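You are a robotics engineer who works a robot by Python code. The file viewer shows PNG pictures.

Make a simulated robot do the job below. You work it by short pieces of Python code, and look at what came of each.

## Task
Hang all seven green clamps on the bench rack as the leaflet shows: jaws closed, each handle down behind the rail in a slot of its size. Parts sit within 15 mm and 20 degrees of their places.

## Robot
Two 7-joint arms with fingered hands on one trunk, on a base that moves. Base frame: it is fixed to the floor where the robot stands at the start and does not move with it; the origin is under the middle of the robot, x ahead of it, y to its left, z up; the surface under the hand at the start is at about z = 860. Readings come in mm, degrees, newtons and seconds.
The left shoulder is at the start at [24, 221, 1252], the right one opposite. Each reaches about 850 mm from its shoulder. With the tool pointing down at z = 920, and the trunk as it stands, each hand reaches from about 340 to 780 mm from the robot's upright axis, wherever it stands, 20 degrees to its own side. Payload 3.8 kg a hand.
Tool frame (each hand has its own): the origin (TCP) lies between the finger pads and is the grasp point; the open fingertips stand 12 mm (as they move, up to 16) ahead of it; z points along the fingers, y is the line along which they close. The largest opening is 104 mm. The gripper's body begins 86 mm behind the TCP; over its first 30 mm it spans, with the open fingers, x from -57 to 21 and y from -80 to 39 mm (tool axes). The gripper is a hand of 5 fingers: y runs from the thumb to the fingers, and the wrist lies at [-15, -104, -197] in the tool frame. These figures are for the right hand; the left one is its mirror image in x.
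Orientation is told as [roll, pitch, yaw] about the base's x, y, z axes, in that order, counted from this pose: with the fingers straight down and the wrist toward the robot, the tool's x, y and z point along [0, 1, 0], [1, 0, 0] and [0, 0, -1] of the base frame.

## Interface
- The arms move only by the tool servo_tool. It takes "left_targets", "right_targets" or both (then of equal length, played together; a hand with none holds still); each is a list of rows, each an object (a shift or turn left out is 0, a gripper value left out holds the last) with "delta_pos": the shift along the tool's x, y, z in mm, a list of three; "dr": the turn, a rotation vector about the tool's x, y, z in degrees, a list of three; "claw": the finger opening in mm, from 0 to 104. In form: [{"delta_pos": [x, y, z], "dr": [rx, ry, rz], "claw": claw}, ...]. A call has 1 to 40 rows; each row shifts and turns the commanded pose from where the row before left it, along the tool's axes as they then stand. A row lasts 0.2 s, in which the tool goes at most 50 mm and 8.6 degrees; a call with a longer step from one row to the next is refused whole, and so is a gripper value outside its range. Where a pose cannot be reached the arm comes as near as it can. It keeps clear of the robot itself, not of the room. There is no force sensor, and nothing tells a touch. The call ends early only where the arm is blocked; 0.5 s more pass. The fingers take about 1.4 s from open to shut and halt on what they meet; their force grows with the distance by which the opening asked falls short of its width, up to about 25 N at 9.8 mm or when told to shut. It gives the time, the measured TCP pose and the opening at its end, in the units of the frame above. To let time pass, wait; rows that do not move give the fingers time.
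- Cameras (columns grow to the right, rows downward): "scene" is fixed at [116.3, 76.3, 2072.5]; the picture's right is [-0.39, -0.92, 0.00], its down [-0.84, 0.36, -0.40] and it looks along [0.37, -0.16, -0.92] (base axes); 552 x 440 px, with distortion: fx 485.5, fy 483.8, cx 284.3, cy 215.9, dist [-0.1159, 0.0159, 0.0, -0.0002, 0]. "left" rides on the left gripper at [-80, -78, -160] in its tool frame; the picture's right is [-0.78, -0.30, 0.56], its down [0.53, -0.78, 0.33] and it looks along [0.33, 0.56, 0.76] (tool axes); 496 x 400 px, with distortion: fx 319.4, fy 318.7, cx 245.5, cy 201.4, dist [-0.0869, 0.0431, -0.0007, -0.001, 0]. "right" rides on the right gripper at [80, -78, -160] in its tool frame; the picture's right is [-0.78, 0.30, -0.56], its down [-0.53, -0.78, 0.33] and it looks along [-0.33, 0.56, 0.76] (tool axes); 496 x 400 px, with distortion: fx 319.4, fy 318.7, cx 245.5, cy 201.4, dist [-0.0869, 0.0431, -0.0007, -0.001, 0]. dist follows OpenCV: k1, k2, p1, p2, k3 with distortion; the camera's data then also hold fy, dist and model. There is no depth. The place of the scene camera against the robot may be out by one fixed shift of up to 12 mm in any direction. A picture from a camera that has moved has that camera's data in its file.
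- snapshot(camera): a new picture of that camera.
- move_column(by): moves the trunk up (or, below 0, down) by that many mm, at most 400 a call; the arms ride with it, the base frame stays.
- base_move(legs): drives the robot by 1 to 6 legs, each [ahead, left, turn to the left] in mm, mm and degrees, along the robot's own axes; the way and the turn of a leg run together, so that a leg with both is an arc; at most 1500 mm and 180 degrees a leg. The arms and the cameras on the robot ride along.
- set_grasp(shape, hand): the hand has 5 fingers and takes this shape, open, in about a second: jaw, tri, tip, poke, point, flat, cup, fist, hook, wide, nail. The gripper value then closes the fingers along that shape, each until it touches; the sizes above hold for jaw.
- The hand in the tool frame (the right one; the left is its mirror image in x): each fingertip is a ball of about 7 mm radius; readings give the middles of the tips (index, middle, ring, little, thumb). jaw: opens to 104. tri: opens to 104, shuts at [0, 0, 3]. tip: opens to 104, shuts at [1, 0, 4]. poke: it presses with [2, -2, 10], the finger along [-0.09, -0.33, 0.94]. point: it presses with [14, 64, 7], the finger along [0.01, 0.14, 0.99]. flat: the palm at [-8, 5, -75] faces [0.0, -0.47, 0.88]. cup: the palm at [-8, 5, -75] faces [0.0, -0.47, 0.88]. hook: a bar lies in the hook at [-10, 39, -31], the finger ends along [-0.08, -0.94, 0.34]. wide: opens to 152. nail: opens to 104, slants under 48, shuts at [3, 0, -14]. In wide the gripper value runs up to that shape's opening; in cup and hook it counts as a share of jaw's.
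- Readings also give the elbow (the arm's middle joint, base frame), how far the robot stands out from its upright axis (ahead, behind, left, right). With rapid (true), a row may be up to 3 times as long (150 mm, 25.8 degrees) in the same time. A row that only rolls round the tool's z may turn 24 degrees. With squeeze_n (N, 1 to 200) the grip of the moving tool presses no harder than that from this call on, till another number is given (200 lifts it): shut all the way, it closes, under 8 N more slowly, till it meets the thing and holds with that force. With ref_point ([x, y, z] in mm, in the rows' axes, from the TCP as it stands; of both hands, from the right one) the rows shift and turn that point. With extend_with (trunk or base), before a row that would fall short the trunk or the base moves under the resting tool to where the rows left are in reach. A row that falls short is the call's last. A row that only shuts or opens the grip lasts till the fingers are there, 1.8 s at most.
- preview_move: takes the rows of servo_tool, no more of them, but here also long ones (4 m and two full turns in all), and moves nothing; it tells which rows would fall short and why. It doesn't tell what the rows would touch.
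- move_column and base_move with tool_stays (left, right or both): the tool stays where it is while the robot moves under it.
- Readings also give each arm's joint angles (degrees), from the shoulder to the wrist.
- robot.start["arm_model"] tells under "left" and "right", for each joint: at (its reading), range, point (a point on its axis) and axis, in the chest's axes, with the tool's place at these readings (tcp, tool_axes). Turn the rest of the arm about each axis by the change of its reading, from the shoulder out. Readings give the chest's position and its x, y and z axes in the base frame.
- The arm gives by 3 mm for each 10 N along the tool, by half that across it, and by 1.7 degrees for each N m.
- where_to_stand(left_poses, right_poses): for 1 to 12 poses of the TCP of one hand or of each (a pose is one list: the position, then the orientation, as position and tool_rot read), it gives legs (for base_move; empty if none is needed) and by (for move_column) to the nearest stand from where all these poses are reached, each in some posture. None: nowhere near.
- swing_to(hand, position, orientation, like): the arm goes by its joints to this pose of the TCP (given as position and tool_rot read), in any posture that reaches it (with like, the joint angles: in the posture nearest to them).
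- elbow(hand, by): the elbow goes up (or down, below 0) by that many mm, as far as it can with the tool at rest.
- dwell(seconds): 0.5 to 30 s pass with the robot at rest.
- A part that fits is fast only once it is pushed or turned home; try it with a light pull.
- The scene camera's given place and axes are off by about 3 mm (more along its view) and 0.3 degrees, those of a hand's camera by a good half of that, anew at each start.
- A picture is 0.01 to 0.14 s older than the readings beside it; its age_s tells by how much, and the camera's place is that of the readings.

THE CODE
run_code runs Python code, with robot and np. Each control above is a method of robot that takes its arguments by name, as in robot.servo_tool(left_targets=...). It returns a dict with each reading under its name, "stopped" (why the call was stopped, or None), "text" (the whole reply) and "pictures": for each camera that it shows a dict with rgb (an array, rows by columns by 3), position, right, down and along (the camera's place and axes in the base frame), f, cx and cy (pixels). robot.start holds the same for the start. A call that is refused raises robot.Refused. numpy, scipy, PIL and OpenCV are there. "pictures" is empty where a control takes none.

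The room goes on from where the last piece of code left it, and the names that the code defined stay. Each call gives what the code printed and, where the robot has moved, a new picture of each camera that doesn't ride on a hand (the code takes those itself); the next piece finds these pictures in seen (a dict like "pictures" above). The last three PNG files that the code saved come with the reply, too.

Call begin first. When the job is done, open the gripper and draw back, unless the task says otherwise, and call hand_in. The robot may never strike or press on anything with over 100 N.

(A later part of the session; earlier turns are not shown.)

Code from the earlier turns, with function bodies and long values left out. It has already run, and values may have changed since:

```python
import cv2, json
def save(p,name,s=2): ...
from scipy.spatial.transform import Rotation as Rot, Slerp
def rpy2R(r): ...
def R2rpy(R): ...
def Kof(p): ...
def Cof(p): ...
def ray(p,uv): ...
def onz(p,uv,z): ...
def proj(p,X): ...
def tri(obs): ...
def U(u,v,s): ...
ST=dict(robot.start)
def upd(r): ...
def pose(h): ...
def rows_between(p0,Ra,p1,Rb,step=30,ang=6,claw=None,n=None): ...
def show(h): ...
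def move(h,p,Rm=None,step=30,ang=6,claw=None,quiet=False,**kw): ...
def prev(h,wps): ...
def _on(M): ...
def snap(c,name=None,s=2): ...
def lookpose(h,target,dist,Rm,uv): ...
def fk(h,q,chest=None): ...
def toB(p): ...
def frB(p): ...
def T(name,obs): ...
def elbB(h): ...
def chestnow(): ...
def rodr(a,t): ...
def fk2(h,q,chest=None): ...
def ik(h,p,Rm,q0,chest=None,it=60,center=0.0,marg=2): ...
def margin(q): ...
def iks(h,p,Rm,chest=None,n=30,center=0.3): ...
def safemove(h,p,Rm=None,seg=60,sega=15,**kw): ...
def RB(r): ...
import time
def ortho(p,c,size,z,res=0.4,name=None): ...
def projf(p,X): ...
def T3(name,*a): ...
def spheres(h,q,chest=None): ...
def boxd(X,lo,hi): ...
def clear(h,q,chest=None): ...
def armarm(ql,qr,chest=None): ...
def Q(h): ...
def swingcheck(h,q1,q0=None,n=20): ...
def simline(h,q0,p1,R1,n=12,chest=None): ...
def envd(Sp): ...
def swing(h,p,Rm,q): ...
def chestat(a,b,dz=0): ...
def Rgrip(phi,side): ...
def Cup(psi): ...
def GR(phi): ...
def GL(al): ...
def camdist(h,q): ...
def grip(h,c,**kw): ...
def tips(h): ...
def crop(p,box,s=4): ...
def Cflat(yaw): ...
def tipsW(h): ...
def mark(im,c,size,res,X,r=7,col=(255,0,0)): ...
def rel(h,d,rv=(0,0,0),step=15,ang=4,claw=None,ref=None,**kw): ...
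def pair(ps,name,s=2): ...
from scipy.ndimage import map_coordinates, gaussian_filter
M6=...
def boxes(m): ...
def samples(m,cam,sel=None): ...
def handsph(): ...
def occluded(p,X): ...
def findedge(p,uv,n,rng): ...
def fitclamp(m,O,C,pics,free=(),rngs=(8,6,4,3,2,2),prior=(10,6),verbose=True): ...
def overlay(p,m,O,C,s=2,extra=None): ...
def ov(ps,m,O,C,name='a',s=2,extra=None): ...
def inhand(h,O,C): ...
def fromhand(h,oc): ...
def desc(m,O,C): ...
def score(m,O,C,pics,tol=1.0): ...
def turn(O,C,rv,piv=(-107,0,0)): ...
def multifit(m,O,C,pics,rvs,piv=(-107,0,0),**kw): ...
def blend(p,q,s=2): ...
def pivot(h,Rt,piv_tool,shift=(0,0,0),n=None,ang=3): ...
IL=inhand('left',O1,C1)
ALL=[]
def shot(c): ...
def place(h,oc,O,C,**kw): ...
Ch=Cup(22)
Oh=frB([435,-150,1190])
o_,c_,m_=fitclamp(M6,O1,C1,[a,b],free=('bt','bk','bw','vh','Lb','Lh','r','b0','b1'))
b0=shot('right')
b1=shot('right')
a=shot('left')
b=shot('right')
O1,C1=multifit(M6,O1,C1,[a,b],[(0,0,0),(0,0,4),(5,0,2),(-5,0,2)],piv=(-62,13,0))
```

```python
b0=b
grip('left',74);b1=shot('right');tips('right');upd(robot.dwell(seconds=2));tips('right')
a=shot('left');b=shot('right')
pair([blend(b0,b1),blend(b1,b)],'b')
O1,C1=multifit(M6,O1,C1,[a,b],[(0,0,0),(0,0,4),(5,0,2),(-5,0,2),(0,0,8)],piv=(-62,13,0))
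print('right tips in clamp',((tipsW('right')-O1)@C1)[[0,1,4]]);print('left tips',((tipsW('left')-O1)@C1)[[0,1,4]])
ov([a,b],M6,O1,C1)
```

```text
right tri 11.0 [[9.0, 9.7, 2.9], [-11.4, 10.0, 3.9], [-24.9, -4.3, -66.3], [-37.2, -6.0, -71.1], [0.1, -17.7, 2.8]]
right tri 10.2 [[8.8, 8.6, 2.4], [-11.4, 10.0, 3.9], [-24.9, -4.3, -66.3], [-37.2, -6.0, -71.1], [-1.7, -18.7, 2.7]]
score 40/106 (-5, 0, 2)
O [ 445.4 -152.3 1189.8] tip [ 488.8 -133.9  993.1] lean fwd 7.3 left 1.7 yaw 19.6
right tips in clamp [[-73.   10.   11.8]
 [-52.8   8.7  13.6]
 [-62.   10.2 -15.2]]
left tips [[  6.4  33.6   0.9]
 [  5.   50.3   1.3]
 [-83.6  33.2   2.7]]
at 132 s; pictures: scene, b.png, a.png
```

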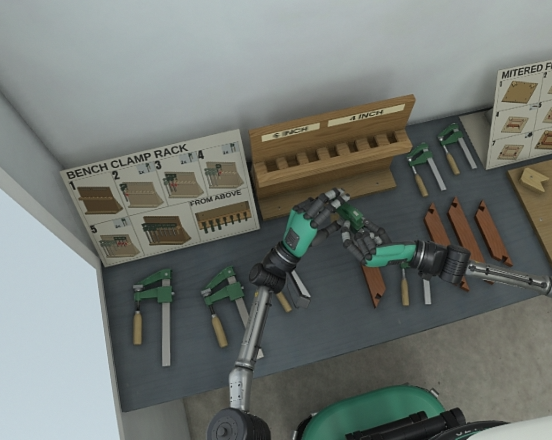

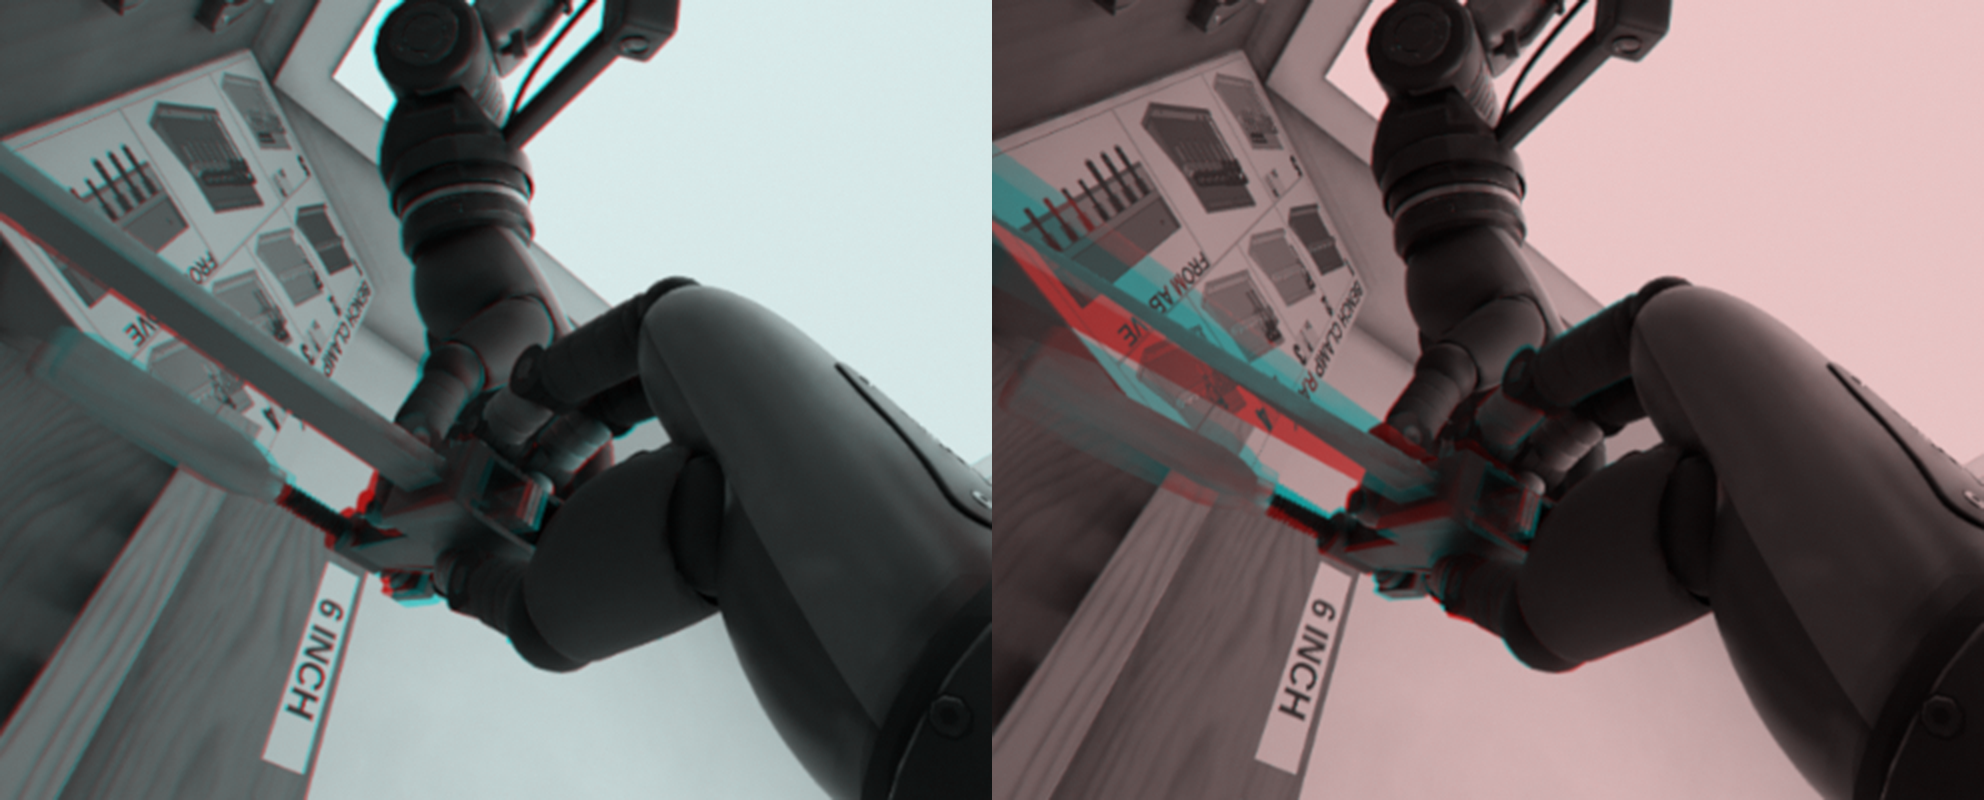

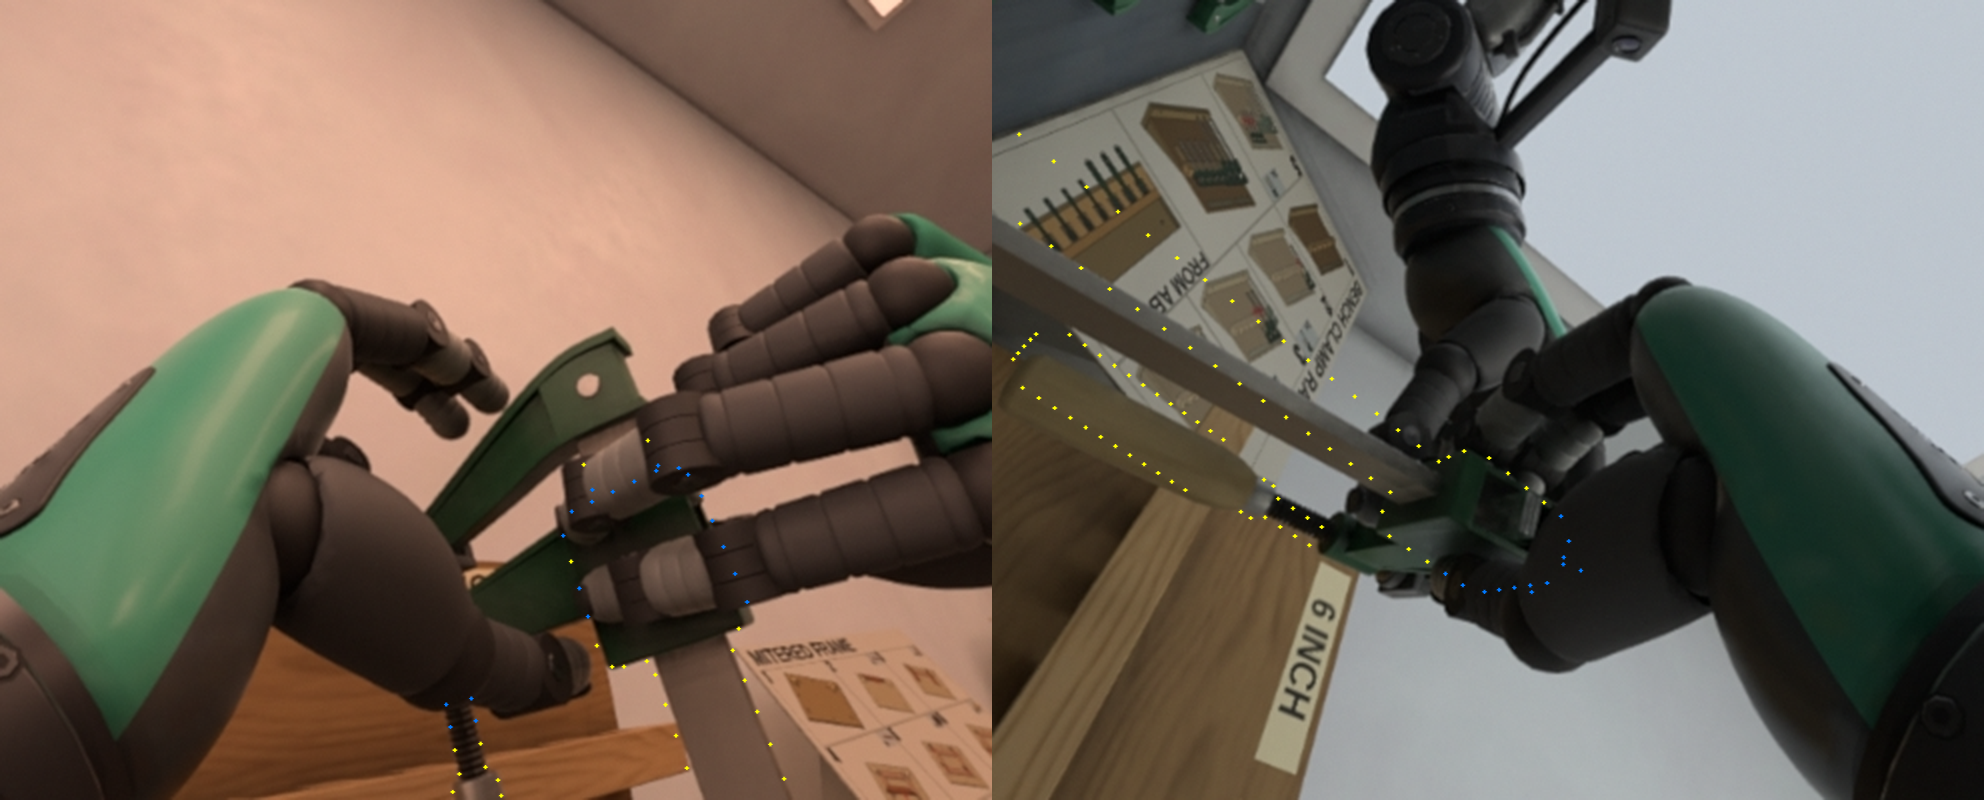

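```python
a0,b0=a,b
upd(robot.dwell(seconds=4));tips('right')
a=shot('left');b=shot('right')
pair([blend(a0,a),blend(b0,b)],'b')
```

```text
right tri 10.3 [[8.8, 10.5, 3.9], [-9.4, 9.7, 2.4], [-24.9, -4.3, -66.3], [-37.2, -6.0, -71.1], [3.4, -18.3, 2.8]]
at 136 s; pictures: scene, b.png
```

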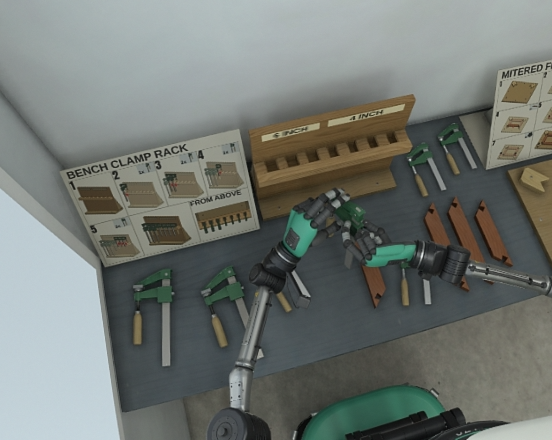

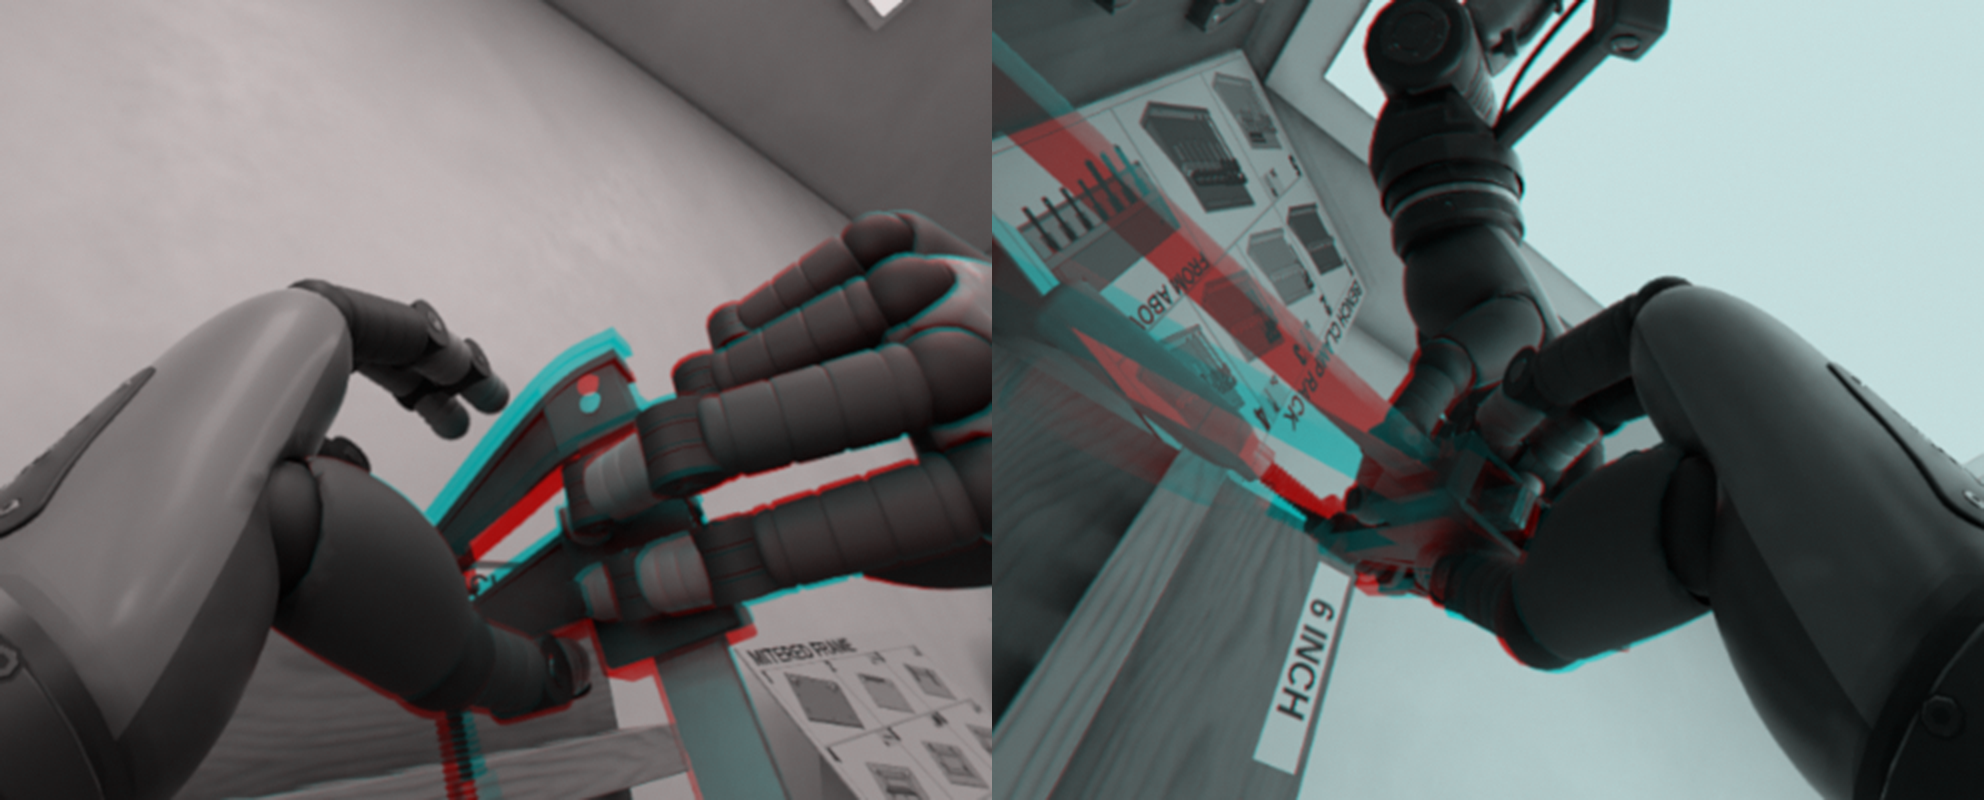

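```python
def orimaps(p):
    if 'om' in p: return p['om']
    f=gaussian_filter(np.sqrt(p['rgb'].astype(np.float32))*16,(.9,.9,0));gx=cv2.Sobel(f,cv2.CV_32F,1,0)/8;gy=cv2.Sobel(f,cv2.CV_32F,0,1)/8
    def ch(g): gm=g.mean(-1,keepdims=True);return np.concatenate([gm,1.7*(g-gm)],-1)
    gx,gy=ch(gx),ch(gy);xx=(gx*gx).sum(-1);yy=(gy*gy).sum(-1);xy=(gx*gy).sum(-1)
    an=.5*np.arctan2(2*xy,xx-yy);mag=np.sqrt(xx+yy);yy_,xx_=np.mgrid[:mag.shape[0],:mag.shape[1]].astype(np.float32);c,s=np.cos(an),np.sin(an)
    ed=(mag>1.6)&(mag>=cv2.remap(mag,xx_+c,yy_+s,1))&(mag>=cv2.remap(mag,xx_-c,yy_-s,1));om=[]
    for k in range(12):
        d=np.abs((an-k*np.pi/12+np.pi/2)%np.pi-np.pi/2);om.append(cv2.distanceTransform((~(ed&(d<np.radians(17)))).astype(np.uint8),cv2.DIST_L2,3))
    p['om']=np.array(om);return p['om']
def search(m,O,C,pics,piv,sr=(6,8,8),stt=(3,2,2),N=4000,top=5,show_=True):
    rng=np.random.default_rng(1);piv=np.array(piv,float);pre=[]
    for p in pics:
        Pn,Tn,_=samples(m,(np.array(p['position'])-O)@C);ok=~occluded(p,Pn@C.T+O);pre.append((p,Pn[ok],Tn[ok],orimaps(p)))
    def ev(Xs,sig):
        Rs=C@Rot.from_rotvec(Xs[:,3:],degrees=True).as_matrix();Os=O+(piv+Xs[:,:3])@C.T-Rs@piv;sc=np.zeros(len(Xs))
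        for p,Pn,Tn,om in pre:
            X=np.einsum('nij,kj->nki',Rs,Pn)+Os[:,None];uv=projf(p,X.reshape(-1,3));t=projf(p,(X+np.einsum('nij,kj->nki',Rs,Tn)).reshape(-1,3))-uv
            k=np.round((np.arctan2(t[:,0],-t[:,1])%np.pi)/(np.pi/12)).astype(int)%12;H,W=om.shape[1:];ins=(uv[:,0]>1)&(uv[:,0]<W-2)&(uv[:,1]>1)&(uv[:,1]<H-2)
            d=om[k,np.clip(np.round(uv[:,1]).astype(int),0,H-1),np.clip(np.round(uv[:,0]).astype(int),0,W-1)]
            sc+=np.where(ins,np.exp(-.5*(d/sig)**2),.45).reshape(len(Xs),-1).sum(1)
        return sc-.5*((Xs/sd)**2).sum(1),Os,Rs
    sd=np.r_[stt,sr].astype(float);Xs=rng.normal(size=(N,6))*sd
    for sig,k in((4,.35),(3,.2),(2,.1),(1.5,.05),(1.2,0)):
        sc,Os,Rs=ev(Xs,sig);i=np.argsort(-sc)[:40]
        if k: Xs=np.r_[Xs[i],np.repeat(Xs[i],N//60,0)+rng.normal(size=(40*(N//60),6))*sd*k]
    o,c,_=fitclamp(m,Os[i[0]],Rs[i[0]],pics,rngs=(3,2,2),verbose=False);s=score(m,o,c,pics)
    if show_: print('score %.0f/%d'%s,end=' ');desc(m,o,c)
    return o,c
t=time.time();O1,C1=search(M6,O1,C1,[a,b],(-62,13,0));print(time.time()-t)
def tipsC(h,O,C): print(h,'tips in clamp',((tipsW(h)-O)@C)[[0,1,4]].round(1).tolist())
tipsC('right',O1,C1);tipsC('left',O1,C1)
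ov([a,b],M6,O1,C1)
```

```text
score 81/107 O [ 445.8 -156.9 1185.9] tip [ 481.7 -119.5  990.4] lean fwd 9.0 left -2.7 yaw 23.4
2.553673505783081
right tips in clamp [[-68.7, 13.4, 11.9], [-50.9, 9.5, 13.2], [-60.4, 11.0, -16.1]]
left tips in clamp [[9.7, 34.6, 3.9], [8.3, 51.2, 3.1], [-80.8, 33.0, -2.2]]
at 136 s; pictures: a.png
```

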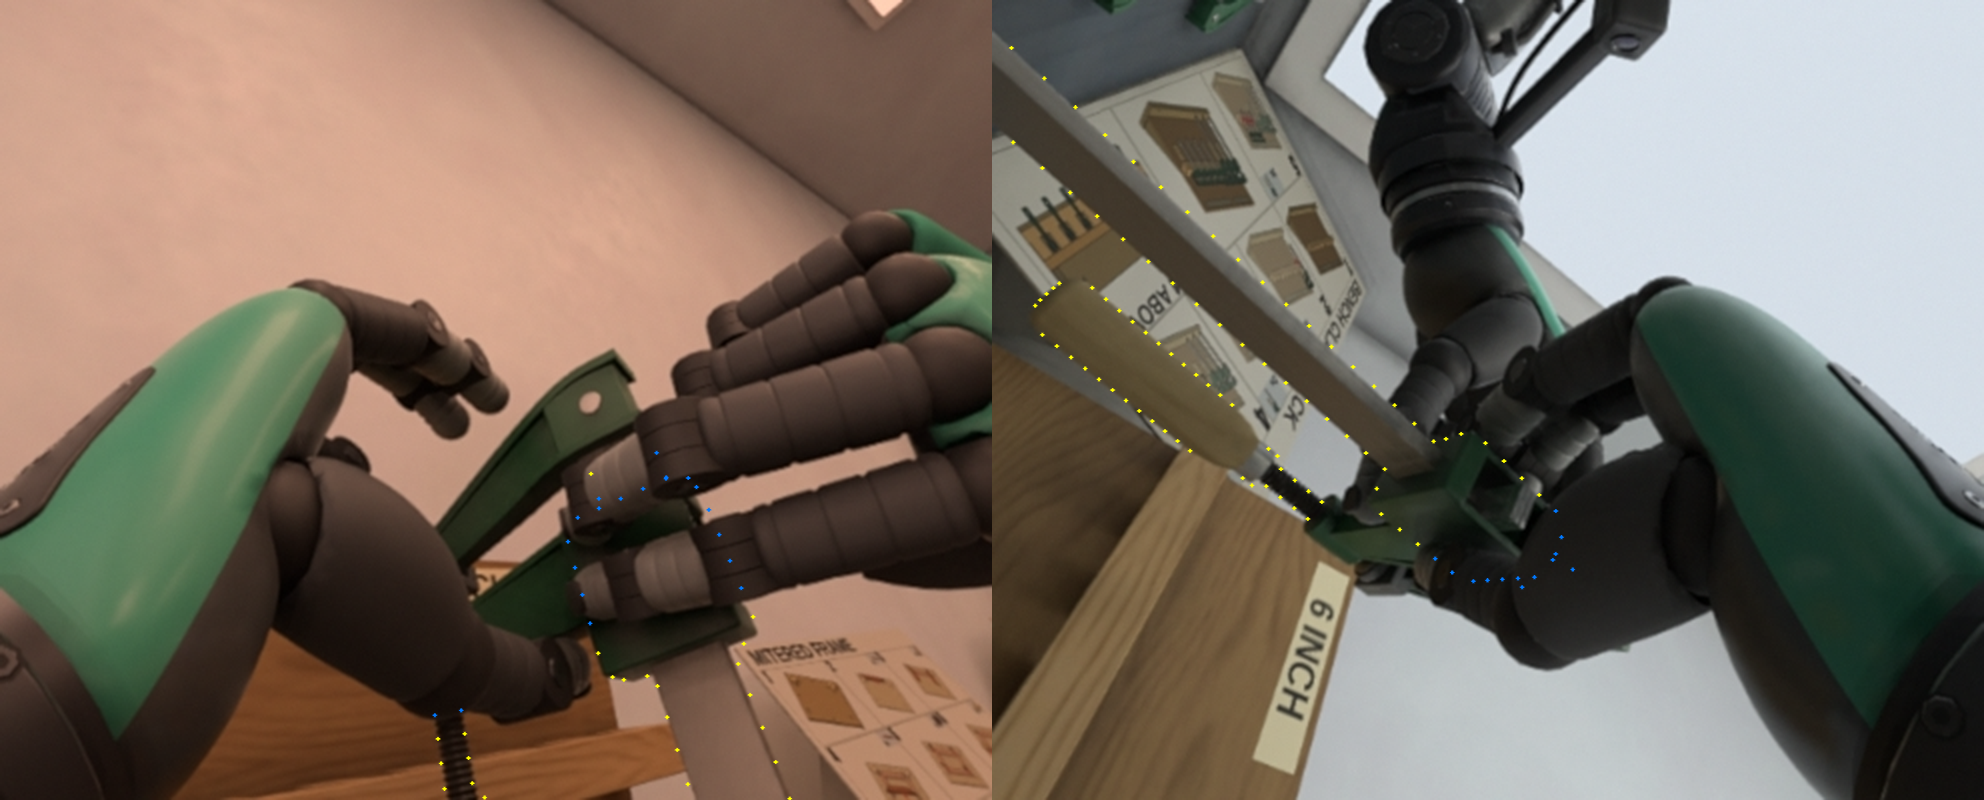

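```python
def series(n,dt=.5,h='right'):
    out=[]
    for i in range(n):
        upd(robot.dwell(seconds=dt));out.append((ST['t'],np.array(ST[h+'_fingertips'])[[0,1,4]],shot('right')))
    return out
def report(out,m,O,C,piv):
    for t,tp,p in out:
        print(t,tp.ravel(),end=' ');O,C=search(m,O,C,[p],piv,sr=(3,5,3),stt=(1.5,.7,.7),N=1800)
    return O,C
o1=series(6)
grip('right',0,squeeze_n=12);o2=series(6)
o,c=report(o1,M6,O1,C1,(-62,13,0));print();o,c=report(o2,M6,o,c,(-62,13,0))
```

```text
136.4 [  8.6  10.    4.8 -10.   10.3   3.9   0.9 -18.3   2.5] score 63/84 O [ 445.1 -149.1 1187.7] tip [ 486.1 -132.7  990.4] lean fwd 7.6 left 3.1 yaw 22.0
136.9 [  8.6  10.    4.8 -10.   10.3   3.9   0.9 -18.3   2.5] score 63/82 O [ 446.6 -147.1 1187.9] tip [ 487.2 -134.8  990.1] lean fwd 7.8 left 4.2 yaw 21.7
137.4 [  9.4   9.6   2.9 -10.   10.3   3.9   0.1 -17.4   2.9] score 62/80 O [ 442.4 -148.2 1187.1] tip [ 489.  -139.   990.5] lean fwd 6.0 left 5.2 yaw 21.6
137.9 [  9.4   9.6   2.9 -10.   10.3   3.9  -0.4 -18.8   2. ] score 59/79 O [ 442.2 -147.4 1185.5] tip [ 492.5 -137.9  989.8] lean fwd 5.0 left 5.0 yaw 21.2
138.4 [  9.4   9.6   2.9 -10.   10.3   3.9  -0.4 -18.8   2. ] score 59/78 O [ 442.  -147.7 1185.6] tip [ 491.6 -139.1  989.7] lean fwd 5.2 left 5.3 yaw 21.2
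138.9 [  9.4   9.6   2.9 -10.   10.3   3.9  -0.4 -18.8   2. ] score 56/75 O [ 442.7 -147.2 1183.9] tip [ 488.3 -142.4  986.9] lean fwd 6.3 left 6.5 yaw 21.5

140.1 [  7.7  10.3   3.6  -7.2  11.8   4.4  -3.2 -18.    3.2] score 53/71 O [ 442.9 -143.1 1181.2] tip [ 483.  -156.7  983.4] lean fwd 8.0 left 11.5 yaw 20.0
140.6 [  7.7  10.3   3.6  -8.5  11.9   4.3  -3.2 -18.    3.2] score 53/73 O [ 444.4 -143.9 1181.3] tip [ 481.1 -153.6  982.7] lean fwd 8.9 left 10.4 yaw 20.4
141.1 [  7.7  10.3   3.6  -7.   11.    4.   -2.2 -19.    2.5] score 53/76 O [ 445.6 -144.5 1182.6] tip [ 487.1 -143.7  984.7] lean fwd 7.6 left 7.2 yaw 20.3
141.6 [  7.7  10.3   3.6  -9.4  10.4   4.4  -2.2 -19.    2.5] score 57/78 O [ 445.1 -146.9 1183.1] tip [ 486.9 -138.7  985.4] lean fwd 7.5 left 5.3 yaw 21.1
142.1 [  7.7  10.3   3.6  -9.4  10.4   4.4  -1.3 -18.4   2.9] score 58/79 O [ 445.1 -148.4 1186.4] tip [ 486.4 -137.7  988.7] lean fwd 7.7 left 4.5 yaw 21.0
142.6 [  7.7  10.3   3.6  -9.4  10.4   4.4  -1.3 -18.4   2.9] score 62/79 O [ 446.3 -147.  1187.9] tip [ 484.9 -139.5  989.5] lean fwd 8.4 left 5.5 yaw 21.1
at 143 s; pictures: scene
```

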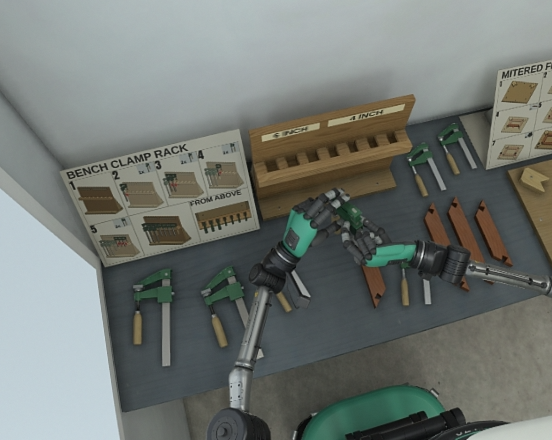

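```python
def left_regrasp(m,O,C,al=10,tv=31,wt=-1,open_=74,width=46):
    th_=(tipsW('left')[4]-O)@C
    pivot('left',C@GL(al),ST['left_fingertips'][4],shift=C@np.array([0,np.clip(tv-th_[1],-3,3),np.clip(wt-th_[2],-3,3)]))
    n=int((open_-width-4)//6);rows=[{'delta_pos':[0,-2.4,0],'claw':open_-6*(i+1)} for i in range(n)]
    upd(robot.servo_tool(left_targets=rows));grip('left',0,squeeze_n=200);tips('left')
a=shot('left');b=shot('right');O1,C1=search(M6,O1,C1,[a,b],(-62,13,0));tipsC('left',O1,C1)
left_regrasp(M6,O1,C1)
a=shot('left');b=shot('right');O1,C1=search(M6,O1,C1,[a,b],(-62,13,0));tipsC('left',O1,C1)
ov([a,b],M6,O1,C1)
```

```text
score 76/100 O [ 447.1 -146.3 1187.7] tip [ 482.3 -142.2  988.6] lean fwd 9.4 left 6.5 yaw 21.2
left tips in clamp [[9.3, 29.2, -5.3], [9.0, 45.9, -5.4], [-80.6, 33.8, 1.8]]
left [ 453.4 -199.9 1144.1] [-96.7 -68.8  20.1] gap 73.6 q [ 44.2  37.7 -52.8  77.8  28.1  47.1  59.1] elb [ 111.8  160.2 1078.9] t 143.9
left tri 47.2 [[-9.0, 35.3, 3.8], [8.6, 32.4, 3.6], [25.4, -4.7, -65.1], [36.9, -6.2, -69.1], [3.0, -31.8, 3.6]]
score 73/107 O [ 439.3 -150.3 1187.4] tip [ 493.9 -126.7  994.1] lean fwd 3.6 left 1.1 yaw 22.3
left tips in clamp [[-10.9, 42.9, -1.4], [-18.9, 58.8, -1.7], [-78.4, 34.2, -4.5]]
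at 146 s; pictures: scene, a.png
```

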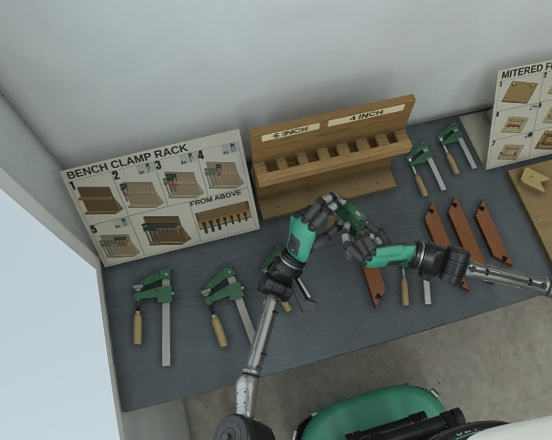

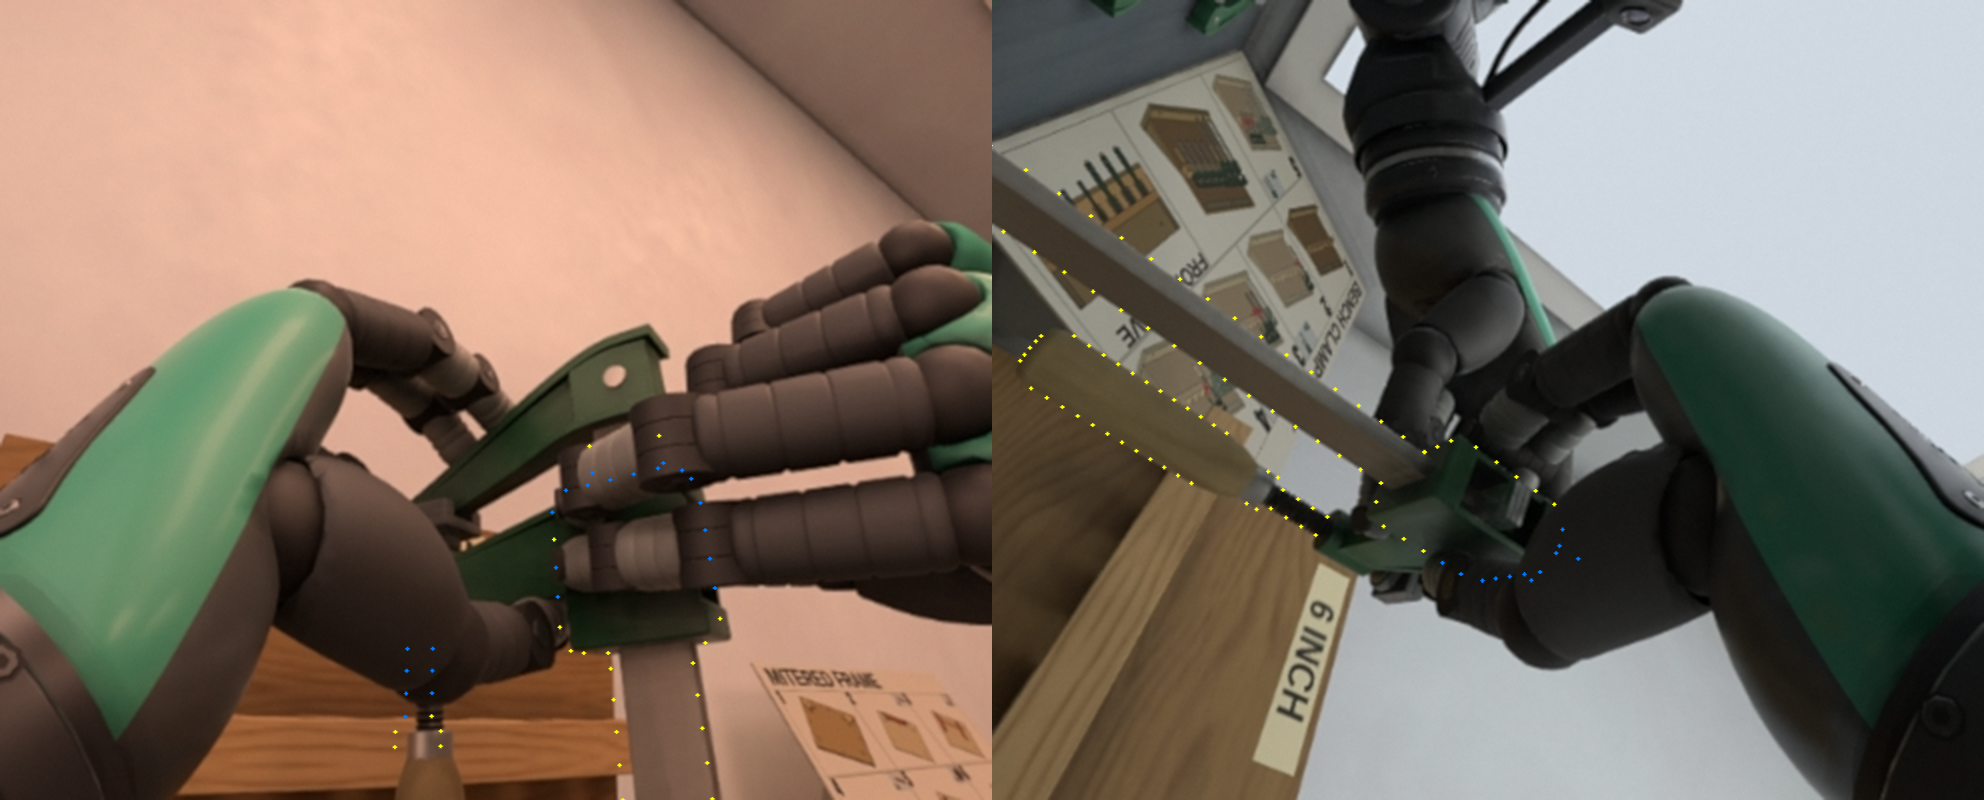

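```python
grip('right',40,squeeze_n=200)
pr_,Rr_=pose('right');rel('right',toB(Rr_@np.array([0,-3,-95])))
a=shot('left');b=shot('right');O1,C1=search(M6,O1,C1,[a,b],(-50,38,0),sr=(5,4,4));tipsC('left',O1,C1)
IL=inhand('left',O1,C1)
place('left',IL,Oh,Ch,step=12,ang=3)
upd(robot.set_grasp(shape='jaw',hand='right'));grip('right',36)
O1,C1=fromhand('left',IL)
o1=series(5,1.0,'left');o,c=report(o1,M6,O1,C1,(-50,38,0))
a=shot('left');b=shot('right');O1,C1=search(M6,O1,C1,[a,b],(-50,38,0),sr=(3,3,3));tipsC('left',O1,C1)
ov([a,b],M6,O1,C1)
```

```text
right B [ 355.8 -186.  1125.6] [-90.4   0.2 104.2] gap 38.6 err [ 0.4  1.5 -1.2]
score 87/132 O [ 437.4 -152.3 1185.2] tip [ 495.9 -127.5  993.2] lean fwd 2.3 left 1.0 yaw 23.0
left tips in clamp [[-14.5, 43.0, -0.4], [-22.3, 59.8, -0.8], [-81.8, 33.2, -2.9]]
left [ 449.2 -198.1 1143. ] [-97.8 -71.4  20. ] gap 45.4 q [ 45.   37.6 -53.7  76.   26.3  50.2  59.6] elb [ 112.6  157.7 1082.6] t 149.9
   err [-0.1  0.2  1.6] 0.3
153.6 [ -8.4  32.2   3.9   9.3  30.7   3.2   1.1 -33.8   3.1] score 78/98 O [ 433.7 -151.3 1190.2] tip [ 499.9 -123.8 1001.1] lean fwd 0.2 left -0.2 yaw 22.0
154.6 [ -8.4  32.2   3.9   9.3  30.7   3.2   1.1 -33.8   3.1] score 78/98 O [ 433.9 -151.  1190.3] tip [ 499.8 -123.9 1001.1] lean fwd 0.2 left -0.1 yaw 22.0
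155.6 [ -8.4  32.2   3.9   8.3  30.1   3.2   1.1 -33.8   3.1] score 80/98 O [ 434.9 -150.5 1190.8] tip [ 498.7 -124.5 1000.7] lean fwd 0.9 left 0.3 yaw 22.1
156.6 [ -8.4  32.2   3.9   8.3  30.1   3.2   1.1 -33.8   3.1] score 80/98 O [ 434.7 -150.6 1190.8] tip [ 498.9 -124.4 1000.8] lean fwd 0.8 left 0.3 yaw 22.0
157.6 [ -8.4  32.2   3.9   8.3  30.1   3.2   1.1 -33.8   3.1] score 80/98 O [ 434.7 -150.6 1190.8] tip [ 498.8 -124.5 1000.7] lean fwd 0.8 left 0.2 yaw 22.0
score 93/137 O [ 435.8 -149.4 1191.5] tip [ 498.1 -125.1 1000.6] lean fwd 1.3 left 0.8 yaw 22.0
left tips in clamp [[-14.1, 43.1, -1.2], [-21.0, 58.5, -1.1], [-80.0, 33.0, -2.7]]
at 158 s; pictures: scene, a.png
```

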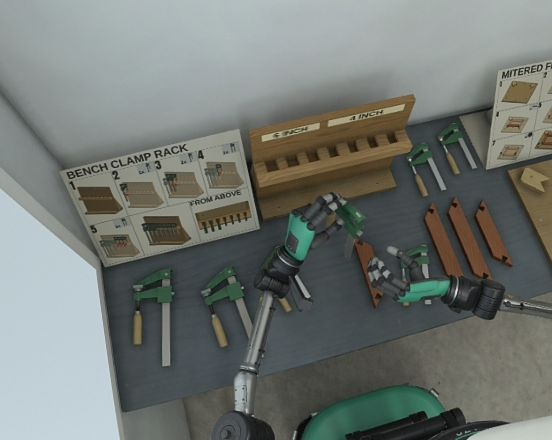

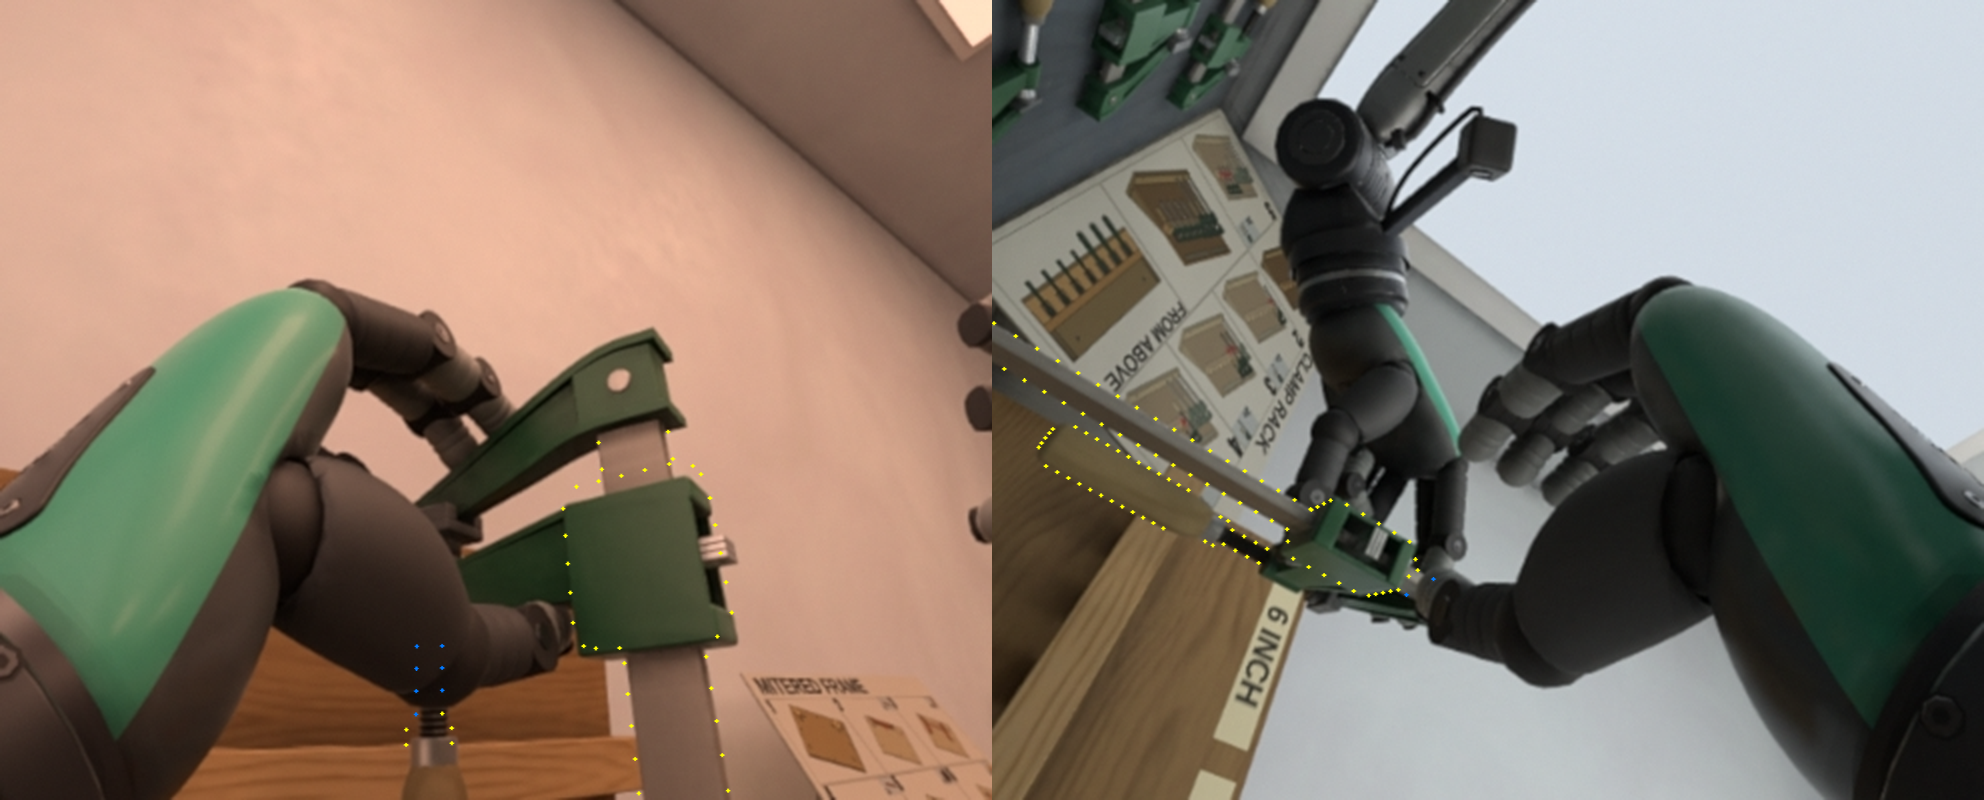

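```python
move('right',O1+C1@np.array([-67,-30,-1]),C1@GR(0),step=20)
move('right',O1+C1@np.array([-67,9,-1]),C1@GR(0),step=10)
grip('right',0,squeeze_n=200);tips('right')
a=shot('left');b=shot('right');O1,C1=search(M6,O1,C1,[a,b],(-62,13,0),sr=(3,3,3));print(((tipsW('right')-O1)@C1))
grip('left',72)
o1=series(8,.7);o,c=report(o1,M6,O1,C1,(-62,13,0));tips('right')
a=shot('left');b=shot('right');O1,C1=search(M6,o,c,[a,b],(-62,13,0),sr=(3,3,3));tipsC('left',O1,C1)
ov([a,b],M6,O1,C1)
```

```text
right [ 378.8 -217.7 1124.9] [-88.5   0.6 103.7] gap 36.3 q [ 56.   45.5 -68.2 116.3  25.3  -9.2 -50. ] elb [   7.6 -624.6 1128.3] t 158.7
   err [-1.   0.5 -0.4] 0.4
right [ 417.2 -210.1 1124.3] [-88.4   0.1 103.9] gap 36.3 q [ 62.9  41.  -73.6 107.1  28.2  -5.1 -49.7] elb [  36.9 -607.4 1140.6] t 159.9
   err [-0.5 -1.2  0.1] 0.1
right jaw 16.2 [[5.5, 14.4, 4.4], [-11.0, 15.2, 3.7], [-26.7, 10.5, 1.6], [-42.5, 12.6, -11.7], [0.2, -14.5, 2.5]]
score 77/104 O [ 435.7 -151.8 1189. ] tip [ 497.5 -123.9  998.4] lean fwd 1.4 left -0.1 yaw 22.5
[[-69.9  13.   13. ]
 [-53.4  12.4  14.1]
 [-37.7  10.3   9.6]
 [-21.9  -2.9  12.1]
 [-64.2  10.9 -15.8]]
163.4 [  7.6  13.5   4.3 -11.3  14.1   4.    1.  -13.9   2.1] score 69/88 O [ 442.9 -150.2 1187.4] tip [ 491.  -119.8  993.3] lean fwd 5.8 left -1.7 yaw 20.3
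164.1 [  7.6  13.5   4.3 -11.3  14.1   4.    0.5 -14.8   1.7] score 67/88 O [ 444.2 -148.5 1187.7] tip [ 490.4 -121.5  992.7] lean fwd 6.4 left -0.6 yaw 20.3
164.8 [  7.6  13.5   4.3 -11.3  14.1   4.    0.5 -14.8   1.7] score 68/88 O [ 444.6 -148.2 1187.7] tip [ 490.8 -120.7  992.7] lean fwd 6.4 left -0.8 yaw 20.4
165.5 [  7.6  13.5   4.3 -11.3  14.1   4.    0.5 -14.8   1.7] score 68/88 O [ 443.8 -148.8 1187.3] tip [ 490.7 -121.3  992.5] lean fwd 6.2 left -0.8 yaw 20.4
166.2 [  7.6  13.5   4.3 -11.3  14.1   4.    0.5 -14.8   1.7] score 68/88 O [ 444.1 -148.2 1185.6] tip [ 492.3 -119.4  991.3] lean fwd 5.9 left -1.3 yaw 20.0
166.9 [  7.6  13.5   4.3 -11.3  14.1   4.    0.5 -14.8   1.7] score 67/87 O [ 442.5 -149.4 1186.5] tip [ 493.  -120.4  992.8] lean fwd 5.1 left -1.2 yaw 20.5
167.6 [  7.6  13.5   4.3 -11.3  14.1   4.    0.5 -14.8   1.7] score 68/87 O [ 442.1 -150.  1187.4] tip [ 491.4 -122.1  993.3] lean fwd 5.4 left -0.7 yaw 20.8
168.3 [  7.6  13.5   4.3 -11.3  14.1   4.    0.5 -14.8   1.7] score 68/87 O [ 442.4 -149.6 1187.5] tip [ 491.4 -122.2  993.2] lean fwd 5.5 left -0.6 yaw 20.8
right jaw 12.6 [[7.6, 13.5, 4.3], [-11.3, 14.1, 4.0], [-27.6, 9.0, 0.4], [-43.3, 10.9, -11.8], [0.5, -14.8, 1.7]]
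score 76/106 O [ 441.2 -151.7 1188.6] tip [ 488.8 -124.7  993.9] lean fwd 5.9 left -0.4 yaw 21.1
left tips in clamp [[2.2, 43.2, 2.8], [-2.5, 59.0, 2.4], [-85.2, 30.2, -3.2]]
at 168 s; pictures: scene, a.png
```

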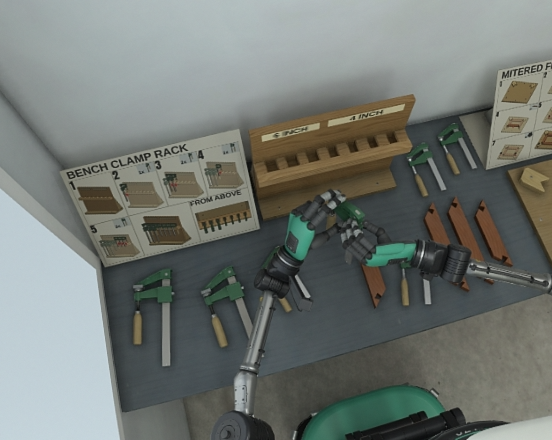

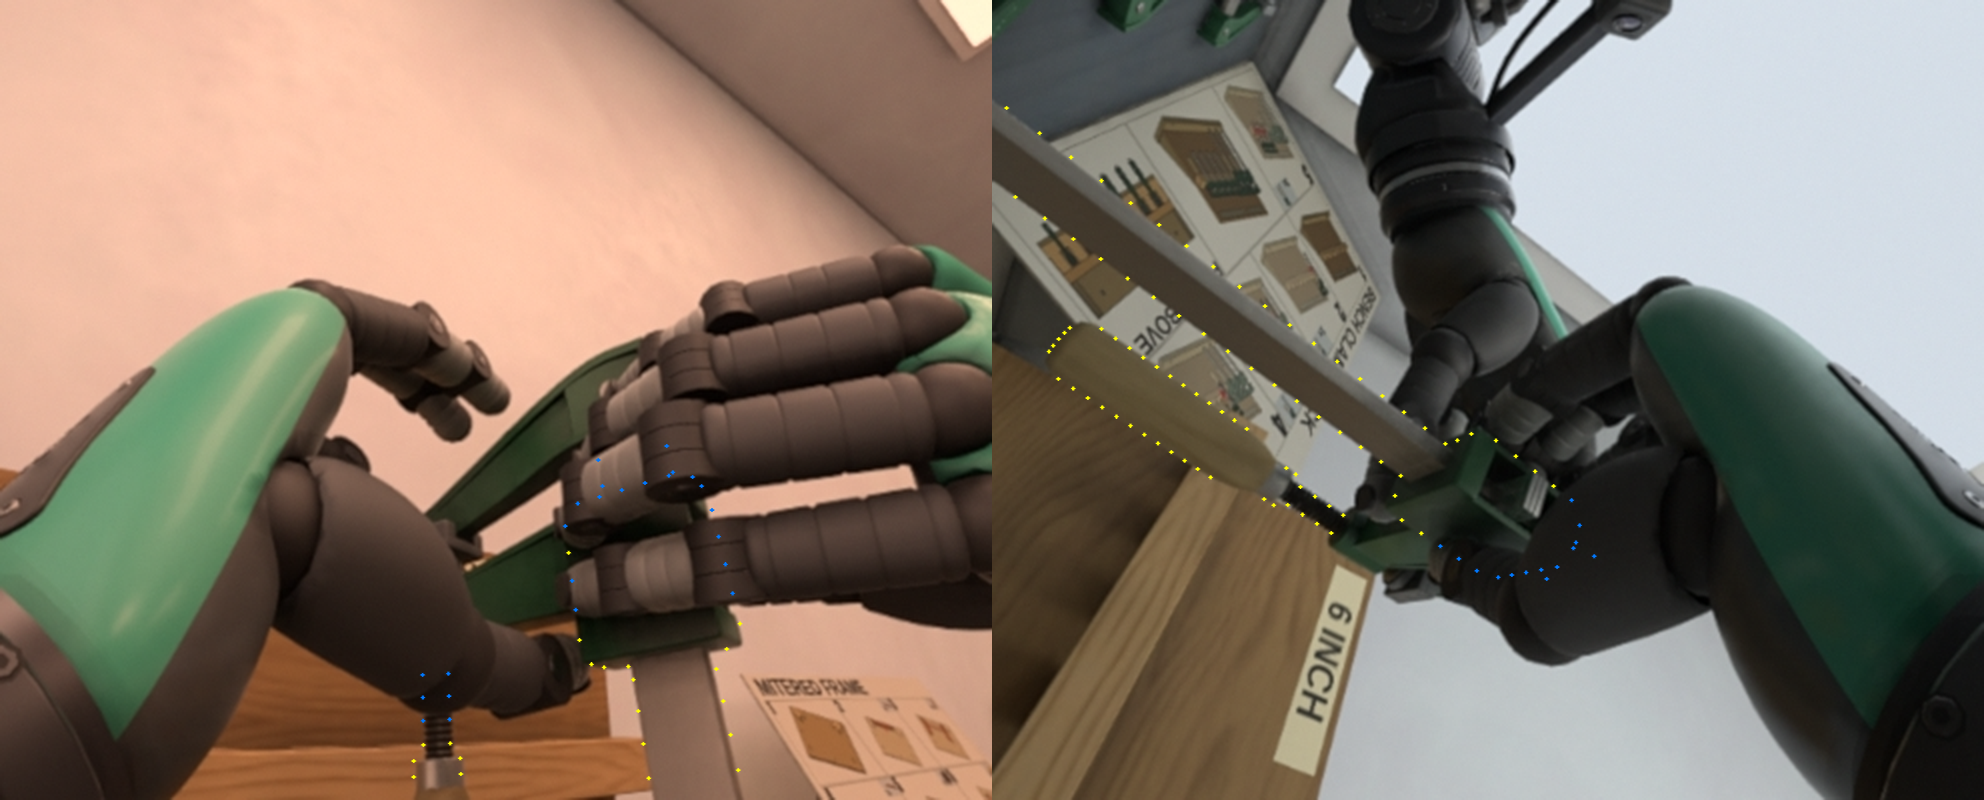

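```python
rel('left',toB(C1@np.array([-2,4,0])),claw=82)
o1=series(3,2.5)
rel('right',[0,0,4]);rel('right',[0,0,-4]);o1+=series(2,1.5)
o,c=report(o1,M6,O1,C1,(-62,13,0));tips('right')
a=shot('left');b=shot('right');O1,C1=search(M6,o,c,[a,b],(-62,13,0),sr=(3,3,3));tipsC('left',O1,C1);print(((tipsW('right')-O1)@C1))
pair([blend(o1[0][2],b)],'a')
```

```text
left B [ 476.5 -131.4 1139.5] [-98.1 -71.2  20.1] gap 82.9 err [-0.7  1.4 -0.6]
right B [ 443.3 -149.2 1126.2] [-88.3   0.1 103.9] gap 12.3 err [ 0.9  0.  -1.7]
right B [ 444.  -148.6 1123.3] [-88.3   0.1 103.9] gap 12.2 err [0.6 0.6 1.1]
171.5 [  4.2  13.4   3.1 -10.   13.2   3.4  -0.8 -15.4   1.4] score 65/84 O [ 443.4 -149.6 1190.5] tip [ 489.7 -121.5  995.7] lean fwd 6.0 left -0.0 yaw 23.1
174.0 [  5.7  12.8   4.  -11.5  13.9   3.3   0.4 -14.7   1.7] score 69/86 O [ 447.6 -149.3 1190.4] tip [ 486.  -118.4  994.2] lean fwd 8.4 left -1.2 yaw 22.2
176.5 [  6.4  14.3   3.9 -11.7  14.7   4.1   1.1 -14.2   2. ] score 68/89 O [ 455.8 -141.5 1190.4] tip [ 482.5 -117.6  991.4] lean fwd 12.2 left -0.2 yaw 19.3
179.2 [  6.4  14.3   3.9 -11.3  13.2   3.8   0.3 -14.8   3.3] score 70/88 O [ 452.5 -145.7 1190.5] tip [ 484.  -121.7  992.2] lean fwd 10.7 left 0.2 yaw 20.4
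180.7 [  6.4  14.3   3.9 -11.3  13.2   3.8   0.3 -14.8   3.3] score 72/88 O [ 449.4 -148.9 1189.5] tip [ 481.9 -123.8  991.4] lean fwd 10.3 left 0.2 yaw 21.3
right jaw 12.2 [[6.4, 14.3, 3.9], [-11.3, 13.2, 3.8], [-27.3, 5.7, -1.3], [-42.3, 9.3, -13.2], [0.3, -14.8, 3.3]]
score 79/104 O [ 446.4 -153.1 1189.3] tip [ 480.4 -125.1  991.9] lean fwd 9.7 left -0.5 yaw 21.9
left tips in clamp [[3.3, 42.9, 6.9], [1.9, 60.1, 6.8], [-91.7, 34.8, -2.4]]
[[-72.4  14.2  14.4]
 [-54.8  11.9  14.6]
 [-39.1   4.8   8.2]
 [-26.   -8.9  12.7]
 [-64.3  12.9 -14.2]]
at 181 s; pictures: scene, a.png
```

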